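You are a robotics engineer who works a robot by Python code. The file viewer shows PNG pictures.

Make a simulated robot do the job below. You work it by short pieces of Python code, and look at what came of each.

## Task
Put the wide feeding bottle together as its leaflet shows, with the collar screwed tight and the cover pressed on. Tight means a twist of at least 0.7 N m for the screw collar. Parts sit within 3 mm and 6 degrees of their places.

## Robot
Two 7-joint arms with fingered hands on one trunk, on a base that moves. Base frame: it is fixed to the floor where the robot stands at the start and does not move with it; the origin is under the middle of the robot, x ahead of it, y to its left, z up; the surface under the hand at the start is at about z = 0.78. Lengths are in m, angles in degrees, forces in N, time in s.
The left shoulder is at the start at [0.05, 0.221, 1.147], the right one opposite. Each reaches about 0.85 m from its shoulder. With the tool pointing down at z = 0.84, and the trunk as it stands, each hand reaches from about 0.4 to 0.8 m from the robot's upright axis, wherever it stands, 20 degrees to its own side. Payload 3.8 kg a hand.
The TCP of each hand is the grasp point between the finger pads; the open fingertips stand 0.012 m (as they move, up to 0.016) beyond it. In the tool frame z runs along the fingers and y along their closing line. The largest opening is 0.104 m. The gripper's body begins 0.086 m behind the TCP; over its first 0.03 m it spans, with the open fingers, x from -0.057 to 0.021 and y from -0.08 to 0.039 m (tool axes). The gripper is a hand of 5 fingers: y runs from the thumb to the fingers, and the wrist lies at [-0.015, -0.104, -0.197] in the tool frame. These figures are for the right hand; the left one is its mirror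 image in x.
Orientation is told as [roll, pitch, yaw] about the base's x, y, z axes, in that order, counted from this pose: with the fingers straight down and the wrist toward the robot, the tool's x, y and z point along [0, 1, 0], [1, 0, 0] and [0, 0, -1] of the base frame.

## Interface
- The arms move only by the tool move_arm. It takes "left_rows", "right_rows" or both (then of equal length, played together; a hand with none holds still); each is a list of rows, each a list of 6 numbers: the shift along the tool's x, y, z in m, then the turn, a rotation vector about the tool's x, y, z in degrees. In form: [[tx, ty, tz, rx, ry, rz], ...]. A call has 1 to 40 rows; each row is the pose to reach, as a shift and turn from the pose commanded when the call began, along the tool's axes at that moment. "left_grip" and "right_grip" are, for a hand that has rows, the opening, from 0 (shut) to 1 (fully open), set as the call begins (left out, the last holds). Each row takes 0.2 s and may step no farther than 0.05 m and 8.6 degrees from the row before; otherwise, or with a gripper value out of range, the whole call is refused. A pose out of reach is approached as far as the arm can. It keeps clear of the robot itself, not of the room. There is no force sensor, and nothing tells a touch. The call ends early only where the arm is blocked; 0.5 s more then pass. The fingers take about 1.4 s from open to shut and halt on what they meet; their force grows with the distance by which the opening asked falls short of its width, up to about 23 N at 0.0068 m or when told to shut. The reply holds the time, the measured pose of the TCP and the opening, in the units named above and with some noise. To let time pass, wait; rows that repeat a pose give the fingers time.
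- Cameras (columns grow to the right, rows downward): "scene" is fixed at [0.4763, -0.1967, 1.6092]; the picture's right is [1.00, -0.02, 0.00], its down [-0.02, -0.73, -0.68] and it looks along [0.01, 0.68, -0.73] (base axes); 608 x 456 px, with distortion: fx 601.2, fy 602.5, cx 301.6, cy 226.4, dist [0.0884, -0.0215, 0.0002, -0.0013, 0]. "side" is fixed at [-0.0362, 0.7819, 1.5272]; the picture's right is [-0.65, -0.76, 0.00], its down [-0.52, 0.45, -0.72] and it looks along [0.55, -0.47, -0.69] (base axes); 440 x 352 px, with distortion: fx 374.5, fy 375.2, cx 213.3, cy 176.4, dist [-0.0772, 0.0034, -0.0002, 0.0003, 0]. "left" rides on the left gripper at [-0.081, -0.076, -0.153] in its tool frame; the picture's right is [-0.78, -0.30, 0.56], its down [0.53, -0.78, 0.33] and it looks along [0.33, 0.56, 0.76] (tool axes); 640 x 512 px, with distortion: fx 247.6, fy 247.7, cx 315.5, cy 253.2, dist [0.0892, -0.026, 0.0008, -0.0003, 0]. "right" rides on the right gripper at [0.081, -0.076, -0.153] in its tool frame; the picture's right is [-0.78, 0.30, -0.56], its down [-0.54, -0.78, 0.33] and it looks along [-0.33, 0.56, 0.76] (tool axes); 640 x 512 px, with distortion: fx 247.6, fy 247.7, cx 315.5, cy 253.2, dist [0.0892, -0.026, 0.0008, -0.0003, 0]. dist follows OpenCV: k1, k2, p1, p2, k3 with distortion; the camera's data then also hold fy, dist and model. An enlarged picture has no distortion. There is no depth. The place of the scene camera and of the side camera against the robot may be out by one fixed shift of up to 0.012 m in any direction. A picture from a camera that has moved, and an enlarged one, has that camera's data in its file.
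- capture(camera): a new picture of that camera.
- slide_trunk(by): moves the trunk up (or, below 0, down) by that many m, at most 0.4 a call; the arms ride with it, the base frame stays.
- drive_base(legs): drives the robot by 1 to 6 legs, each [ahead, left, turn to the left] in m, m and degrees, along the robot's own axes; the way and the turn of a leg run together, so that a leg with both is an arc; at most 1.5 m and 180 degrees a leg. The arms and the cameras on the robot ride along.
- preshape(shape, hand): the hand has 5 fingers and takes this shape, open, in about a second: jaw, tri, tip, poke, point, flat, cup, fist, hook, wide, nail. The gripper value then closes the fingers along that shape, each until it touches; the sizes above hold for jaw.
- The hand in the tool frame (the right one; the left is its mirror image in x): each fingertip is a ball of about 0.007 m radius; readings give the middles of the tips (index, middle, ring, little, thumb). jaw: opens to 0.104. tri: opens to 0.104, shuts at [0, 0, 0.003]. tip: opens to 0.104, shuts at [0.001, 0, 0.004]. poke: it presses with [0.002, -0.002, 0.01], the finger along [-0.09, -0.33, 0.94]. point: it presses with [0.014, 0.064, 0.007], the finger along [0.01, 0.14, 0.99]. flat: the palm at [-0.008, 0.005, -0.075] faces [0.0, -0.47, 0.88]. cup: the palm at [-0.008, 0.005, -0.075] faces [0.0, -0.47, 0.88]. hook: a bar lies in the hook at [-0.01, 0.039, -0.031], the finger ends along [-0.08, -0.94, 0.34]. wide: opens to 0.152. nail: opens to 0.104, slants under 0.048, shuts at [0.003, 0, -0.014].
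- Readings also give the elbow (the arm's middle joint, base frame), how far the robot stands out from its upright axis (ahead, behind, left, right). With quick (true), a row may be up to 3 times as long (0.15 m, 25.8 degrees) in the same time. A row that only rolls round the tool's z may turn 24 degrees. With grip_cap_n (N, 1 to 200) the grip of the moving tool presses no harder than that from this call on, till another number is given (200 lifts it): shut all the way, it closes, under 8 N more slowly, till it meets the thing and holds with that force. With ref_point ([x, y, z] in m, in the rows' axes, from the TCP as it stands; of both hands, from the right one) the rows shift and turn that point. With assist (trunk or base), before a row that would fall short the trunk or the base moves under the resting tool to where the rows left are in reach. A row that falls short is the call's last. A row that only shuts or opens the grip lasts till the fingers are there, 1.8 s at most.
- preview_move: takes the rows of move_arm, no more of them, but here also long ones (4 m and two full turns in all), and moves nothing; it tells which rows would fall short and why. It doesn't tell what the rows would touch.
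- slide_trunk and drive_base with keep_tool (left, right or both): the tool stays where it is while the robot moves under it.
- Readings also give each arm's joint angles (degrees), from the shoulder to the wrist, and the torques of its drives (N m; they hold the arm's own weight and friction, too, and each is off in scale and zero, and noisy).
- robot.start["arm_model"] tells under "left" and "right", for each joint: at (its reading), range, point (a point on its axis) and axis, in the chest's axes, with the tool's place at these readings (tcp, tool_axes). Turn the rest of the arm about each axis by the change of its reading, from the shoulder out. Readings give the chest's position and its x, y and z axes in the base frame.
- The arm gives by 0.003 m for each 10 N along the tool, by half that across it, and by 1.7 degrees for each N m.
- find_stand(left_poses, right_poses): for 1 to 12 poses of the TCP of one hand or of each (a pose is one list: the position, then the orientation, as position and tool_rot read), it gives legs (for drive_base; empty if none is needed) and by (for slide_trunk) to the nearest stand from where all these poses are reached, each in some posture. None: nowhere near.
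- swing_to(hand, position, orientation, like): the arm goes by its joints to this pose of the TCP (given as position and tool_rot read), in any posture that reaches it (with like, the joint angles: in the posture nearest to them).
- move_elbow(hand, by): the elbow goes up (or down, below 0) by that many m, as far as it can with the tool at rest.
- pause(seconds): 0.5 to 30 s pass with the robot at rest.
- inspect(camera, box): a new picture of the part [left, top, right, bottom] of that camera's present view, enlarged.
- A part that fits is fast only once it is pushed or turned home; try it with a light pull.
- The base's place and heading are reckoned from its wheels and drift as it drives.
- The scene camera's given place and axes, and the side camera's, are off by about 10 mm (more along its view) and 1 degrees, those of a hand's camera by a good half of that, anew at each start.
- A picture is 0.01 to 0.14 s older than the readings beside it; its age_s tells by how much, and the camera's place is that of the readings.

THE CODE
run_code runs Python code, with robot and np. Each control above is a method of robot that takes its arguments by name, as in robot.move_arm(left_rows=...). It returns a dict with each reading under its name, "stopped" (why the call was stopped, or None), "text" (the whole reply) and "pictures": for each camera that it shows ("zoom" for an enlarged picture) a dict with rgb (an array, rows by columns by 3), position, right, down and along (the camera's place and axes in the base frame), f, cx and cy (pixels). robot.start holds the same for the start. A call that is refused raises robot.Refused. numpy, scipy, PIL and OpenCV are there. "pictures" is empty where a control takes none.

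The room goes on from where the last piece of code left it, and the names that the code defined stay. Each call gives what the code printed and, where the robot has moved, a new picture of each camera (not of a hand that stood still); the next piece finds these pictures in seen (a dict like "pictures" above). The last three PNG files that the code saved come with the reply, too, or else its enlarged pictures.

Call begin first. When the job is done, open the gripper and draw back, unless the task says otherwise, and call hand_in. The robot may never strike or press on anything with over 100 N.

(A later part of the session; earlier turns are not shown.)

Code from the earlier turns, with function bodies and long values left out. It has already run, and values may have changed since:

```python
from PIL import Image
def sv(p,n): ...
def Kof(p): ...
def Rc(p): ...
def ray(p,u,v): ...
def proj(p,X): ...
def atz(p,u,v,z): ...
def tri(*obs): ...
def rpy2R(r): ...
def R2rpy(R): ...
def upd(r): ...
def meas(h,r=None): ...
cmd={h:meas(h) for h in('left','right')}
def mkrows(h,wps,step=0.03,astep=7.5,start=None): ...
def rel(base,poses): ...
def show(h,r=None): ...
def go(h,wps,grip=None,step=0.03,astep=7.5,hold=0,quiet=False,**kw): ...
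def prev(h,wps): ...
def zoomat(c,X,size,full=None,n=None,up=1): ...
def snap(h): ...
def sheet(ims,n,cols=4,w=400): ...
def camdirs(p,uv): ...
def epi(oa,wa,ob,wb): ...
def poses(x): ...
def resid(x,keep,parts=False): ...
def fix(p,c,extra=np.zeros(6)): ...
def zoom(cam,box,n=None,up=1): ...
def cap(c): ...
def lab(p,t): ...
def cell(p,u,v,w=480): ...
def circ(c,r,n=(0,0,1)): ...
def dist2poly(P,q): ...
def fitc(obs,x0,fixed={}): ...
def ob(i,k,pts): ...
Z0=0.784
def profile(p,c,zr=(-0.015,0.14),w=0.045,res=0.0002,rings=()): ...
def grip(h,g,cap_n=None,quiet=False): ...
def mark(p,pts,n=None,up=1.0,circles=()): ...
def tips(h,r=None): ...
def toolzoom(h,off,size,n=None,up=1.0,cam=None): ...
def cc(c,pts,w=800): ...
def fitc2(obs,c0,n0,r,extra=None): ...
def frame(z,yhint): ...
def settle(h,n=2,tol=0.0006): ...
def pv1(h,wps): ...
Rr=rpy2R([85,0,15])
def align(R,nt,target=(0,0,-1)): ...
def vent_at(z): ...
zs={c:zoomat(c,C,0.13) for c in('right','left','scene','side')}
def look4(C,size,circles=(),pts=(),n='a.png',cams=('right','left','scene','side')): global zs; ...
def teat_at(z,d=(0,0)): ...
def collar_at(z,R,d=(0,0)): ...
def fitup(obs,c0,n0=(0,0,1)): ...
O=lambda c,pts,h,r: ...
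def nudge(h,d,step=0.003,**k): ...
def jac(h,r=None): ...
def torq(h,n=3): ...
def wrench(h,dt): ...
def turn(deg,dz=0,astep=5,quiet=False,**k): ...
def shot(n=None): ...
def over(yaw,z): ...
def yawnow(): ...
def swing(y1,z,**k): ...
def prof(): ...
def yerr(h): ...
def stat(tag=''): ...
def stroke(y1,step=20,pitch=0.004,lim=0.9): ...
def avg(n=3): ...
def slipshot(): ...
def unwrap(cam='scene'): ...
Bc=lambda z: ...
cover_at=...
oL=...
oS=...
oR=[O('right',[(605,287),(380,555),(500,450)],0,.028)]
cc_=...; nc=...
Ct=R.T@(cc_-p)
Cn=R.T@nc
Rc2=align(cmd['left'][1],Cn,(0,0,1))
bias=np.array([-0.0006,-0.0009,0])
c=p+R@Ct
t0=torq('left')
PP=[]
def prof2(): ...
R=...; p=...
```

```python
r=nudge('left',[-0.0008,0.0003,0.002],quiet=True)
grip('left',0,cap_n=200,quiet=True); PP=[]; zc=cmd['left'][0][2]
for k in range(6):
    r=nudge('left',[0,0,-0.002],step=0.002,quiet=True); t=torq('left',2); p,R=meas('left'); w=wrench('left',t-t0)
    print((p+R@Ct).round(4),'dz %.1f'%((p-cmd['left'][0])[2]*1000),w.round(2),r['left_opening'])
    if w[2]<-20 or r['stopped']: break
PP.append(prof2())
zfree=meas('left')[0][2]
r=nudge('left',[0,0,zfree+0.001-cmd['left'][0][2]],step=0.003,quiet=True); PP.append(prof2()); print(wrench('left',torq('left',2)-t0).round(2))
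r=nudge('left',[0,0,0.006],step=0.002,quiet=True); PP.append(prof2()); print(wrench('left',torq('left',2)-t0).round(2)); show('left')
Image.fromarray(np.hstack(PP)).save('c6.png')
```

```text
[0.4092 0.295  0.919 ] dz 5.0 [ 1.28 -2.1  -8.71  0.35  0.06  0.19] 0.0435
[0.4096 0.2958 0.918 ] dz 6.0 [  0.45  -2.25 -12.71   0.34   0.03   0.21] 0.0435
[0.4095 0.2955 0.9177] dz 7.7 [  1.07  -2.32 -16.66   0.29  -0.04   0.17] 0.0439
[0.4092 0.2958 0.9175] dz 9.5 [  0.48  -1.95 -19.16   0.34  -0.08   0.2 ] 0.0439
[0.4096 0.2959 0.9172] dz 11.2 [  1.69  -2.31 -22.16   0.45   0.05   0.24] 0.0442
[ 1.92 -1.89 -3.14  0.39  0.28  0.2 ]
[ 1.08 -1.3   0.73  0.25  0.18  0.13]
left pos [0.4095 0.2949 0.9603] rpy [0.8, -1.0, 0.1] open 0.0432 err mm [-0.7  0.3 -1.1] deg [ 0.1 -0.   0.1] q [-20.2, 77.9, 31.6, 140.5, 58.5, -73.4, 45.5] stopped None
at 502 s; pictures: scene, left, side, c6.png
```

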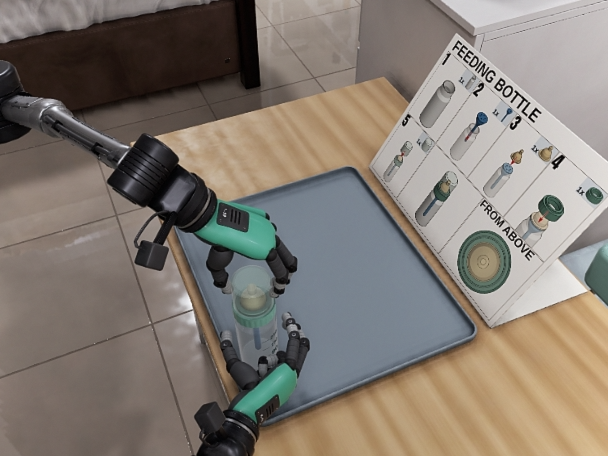

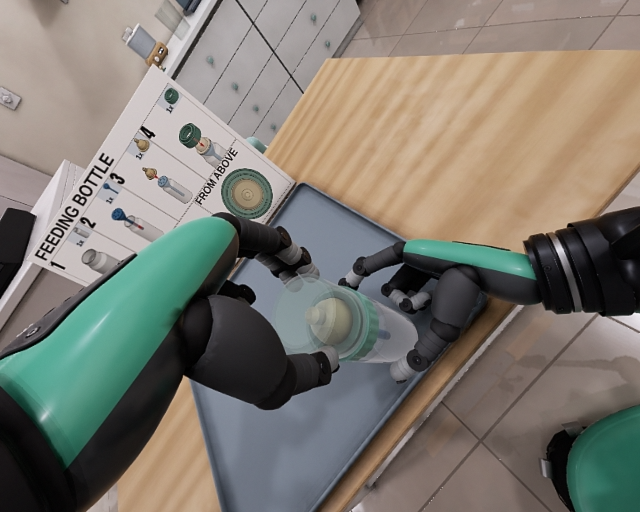

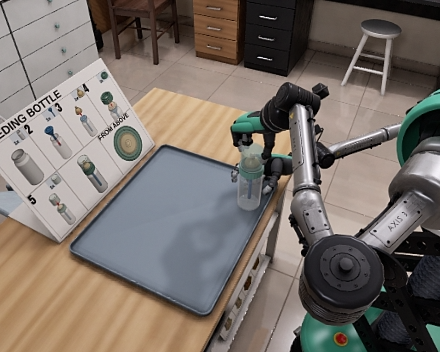

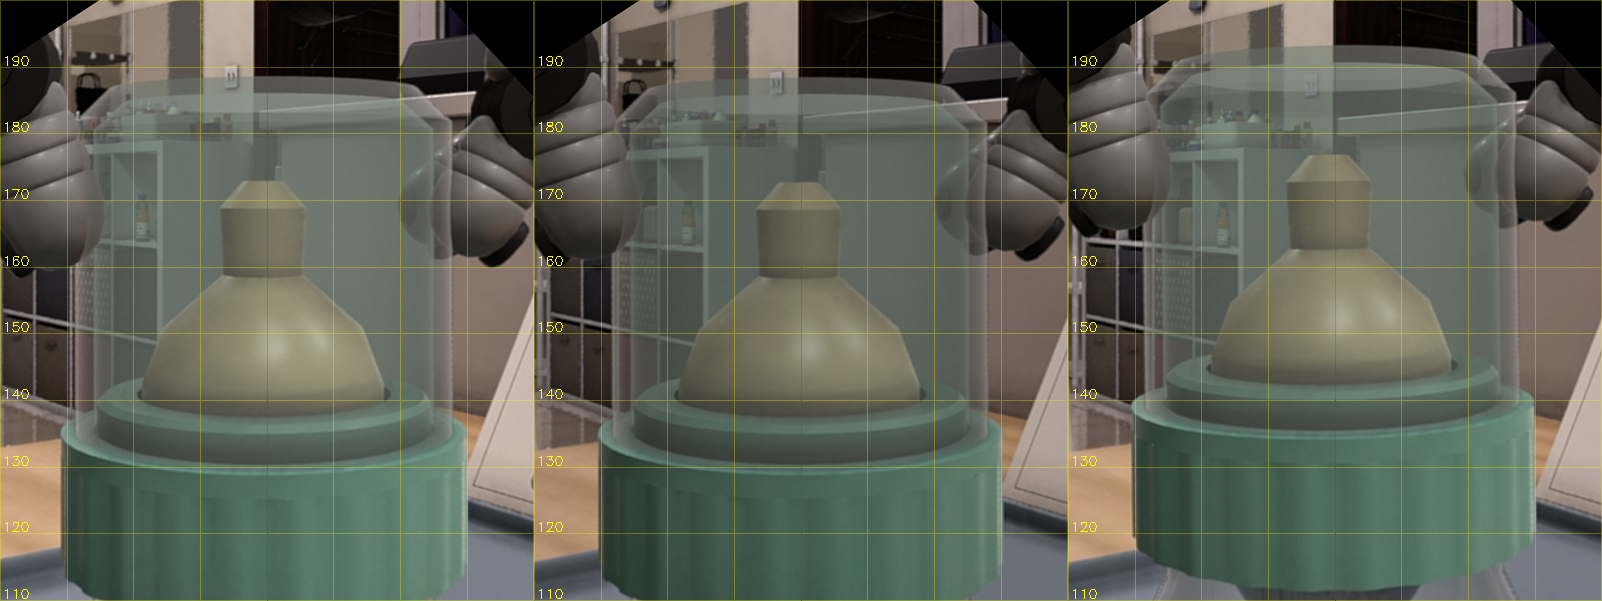

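```python
r=nudge('left',[0,0,-0.0055],step=0.0015,quiet=True); print(wrench('left',torq('left',2)-t0).round(2))
for g in (0.47,0.55,0.75): grip('left',g,quiet=True)
p,R=cmd['left']; r=go('left',(p+[0,0,0.07],R),step=0.015)
PF=[profile(zoomat('right',Bc(0.90),0.2),Bc(Z0),(0.06,0.20),0.045,0.0002)]
grip('right',0.95,quiet=True)
p,R=cmd['right']; r=go('right',[(p-Rr[:,2]*0.06+[0,0,0.005],R),(p-Rr[:,2]*0.12+[0,0,0.03],R)],step=0.015)
r=go('left',([0.42,0.48,1.09],rpy2R([0,0,0])))
PF.append(profile(zoomat('right',Bc(0.89),0.24),Bc(Z0),(0.06,0.20),0.045,0.0002))
Image.fromarray(np.hstack(PF)).save('f1.png')
r=go('right',([0.45,0.10,0.97],rpy2R([75,0,15])))
r=upd(robot.pause(seconds=3))
look4(Bc(0.88),0.22,n='f2.png')
```

```text
[-0.05 -1.51 -2.41  0.22 -0.01  0.14]
left pos [0.4089 0.2942 1.0266] rpy [0.9, -1.0, 0.1] open 0.0785 err mm [-1.3 -0.4  0.7] deg [ 0.2 -0.   0.1] q [-12.2, 82.6, 36.1, 138.7, 70.1, -79.3, 44.8] stopped None
right pos [0.4439 0.177  0.8994] rpy [84.9, 0.1, 15.0] open 0.0944 err mm [ 1.  -2.1  0.6] deg [-0.1  0.1  0. ] q [54.7, 27.3, -82.2, 94.5, -129.4, -5.2, -92.5] stopped None
left pos [0.4199 0.479  1.0875] rpy [-0.1, -0.1, -0.2] open 0.0785 err mm [-0.1 -1.  -2.5] deg [-0.1 -0.1 -0.2] q [-9.0, 73.7, 51.4, 110.4, 80.0, -90.0, 7.4] stopped None
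right pos [0.4495 0.099  0.9704] rpy [75.1, 0.1, 14.7] open 0.0944 err mm [-0.5 -1.   0.4] deg [ 0.1  0.1 -0.3] q [69.2, 45.0, -83.5, 113.0, -122.4, 7.0, -90.5] stopped None
at 523 s; pictures: scene, right, left, side, f1.png, f2.png
```

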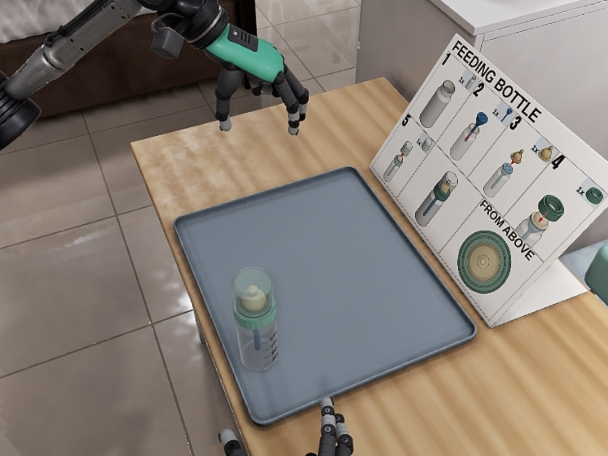

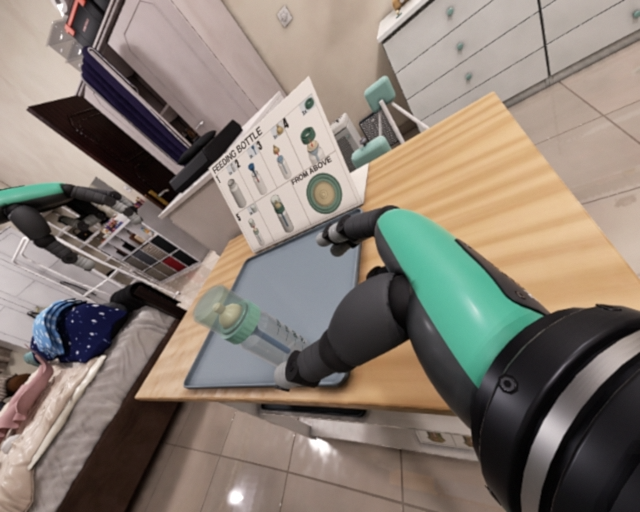

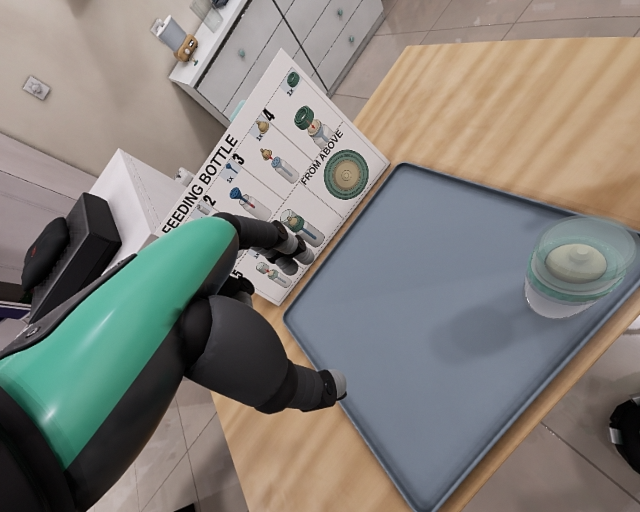

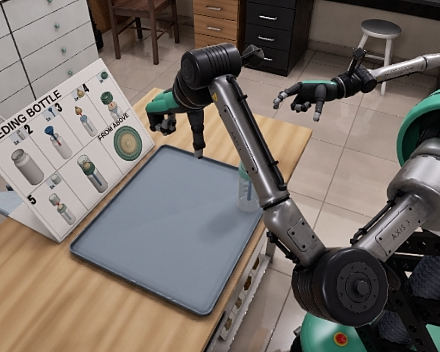

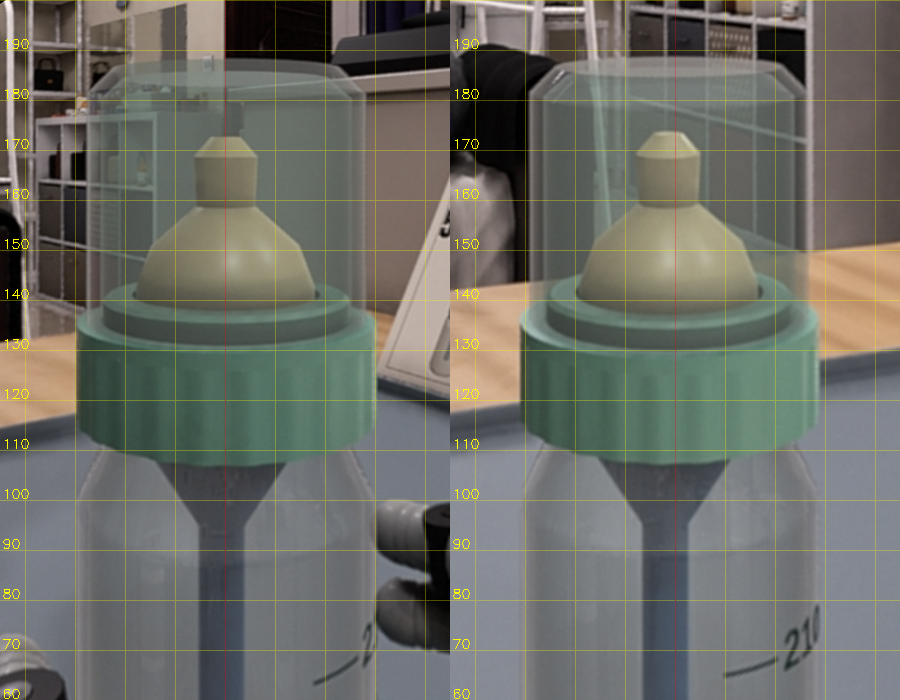

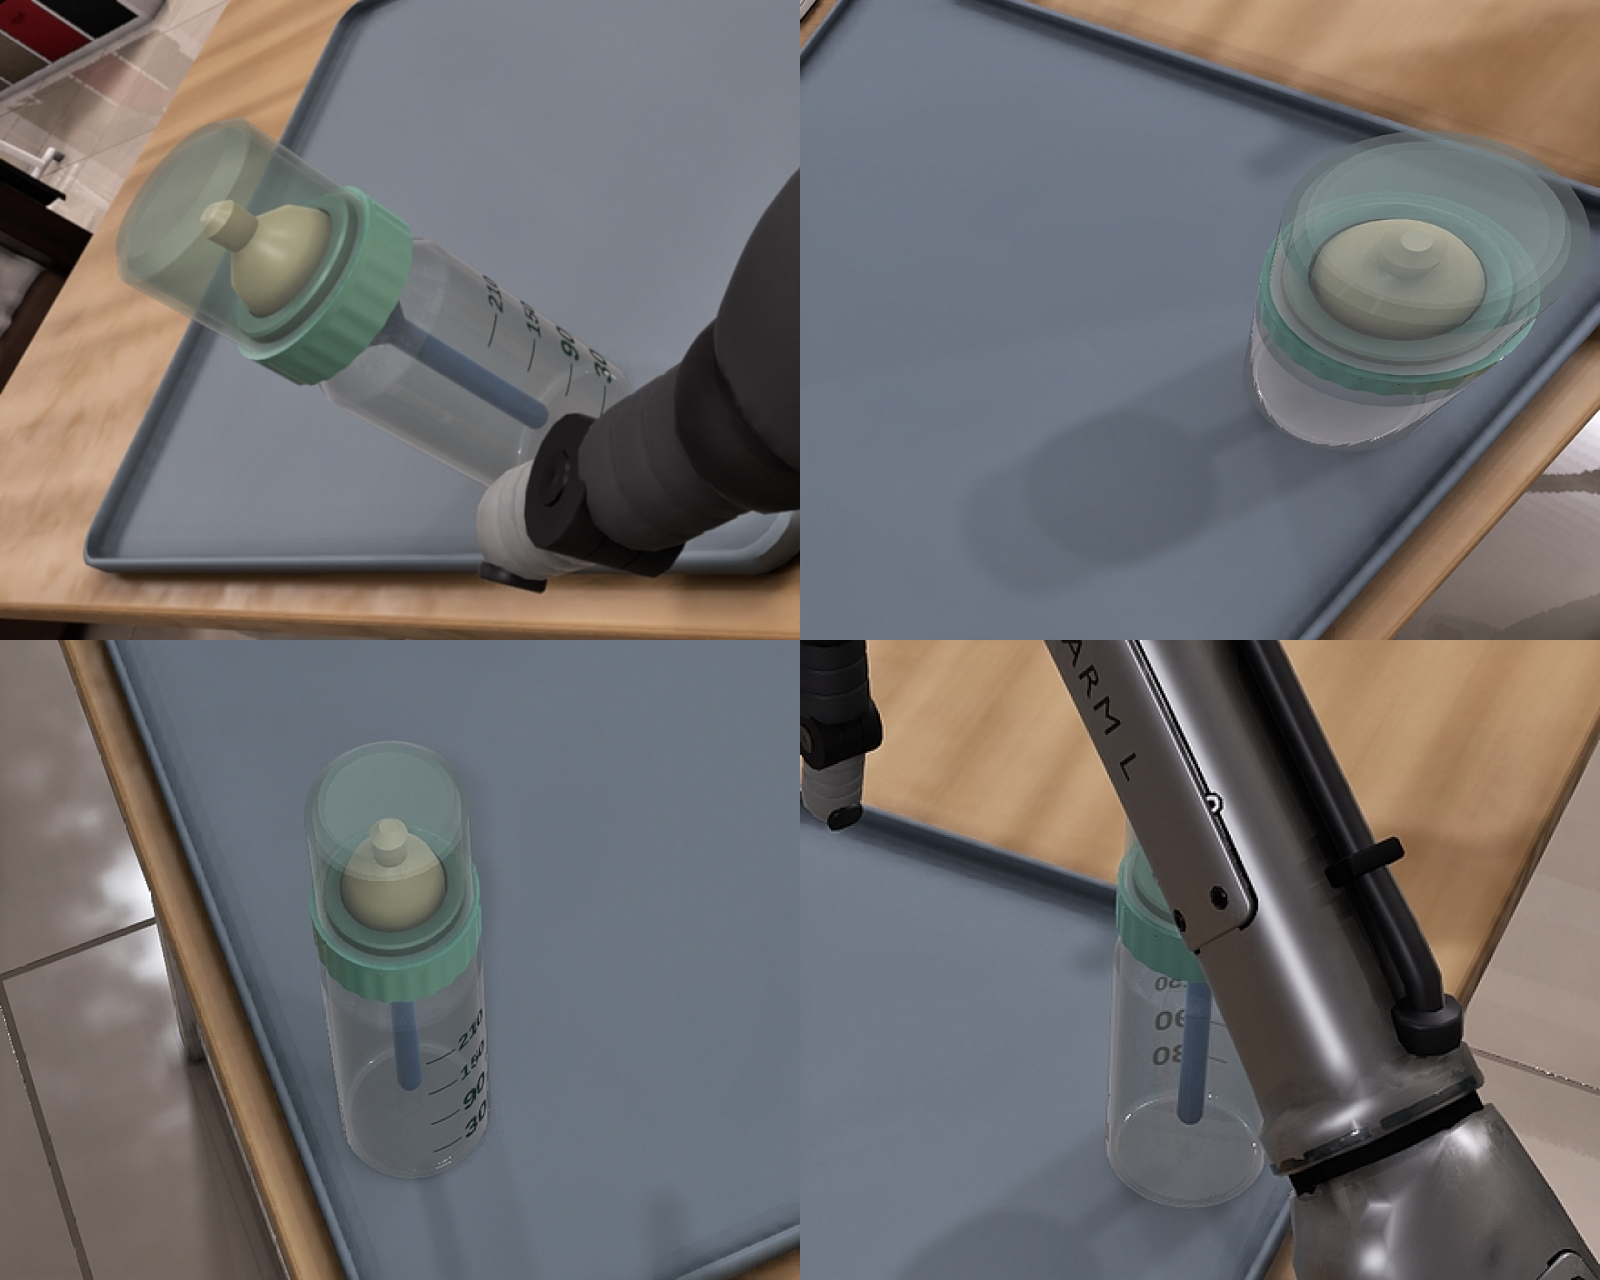

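Request:
hand_in()

```text
Handed in.
```

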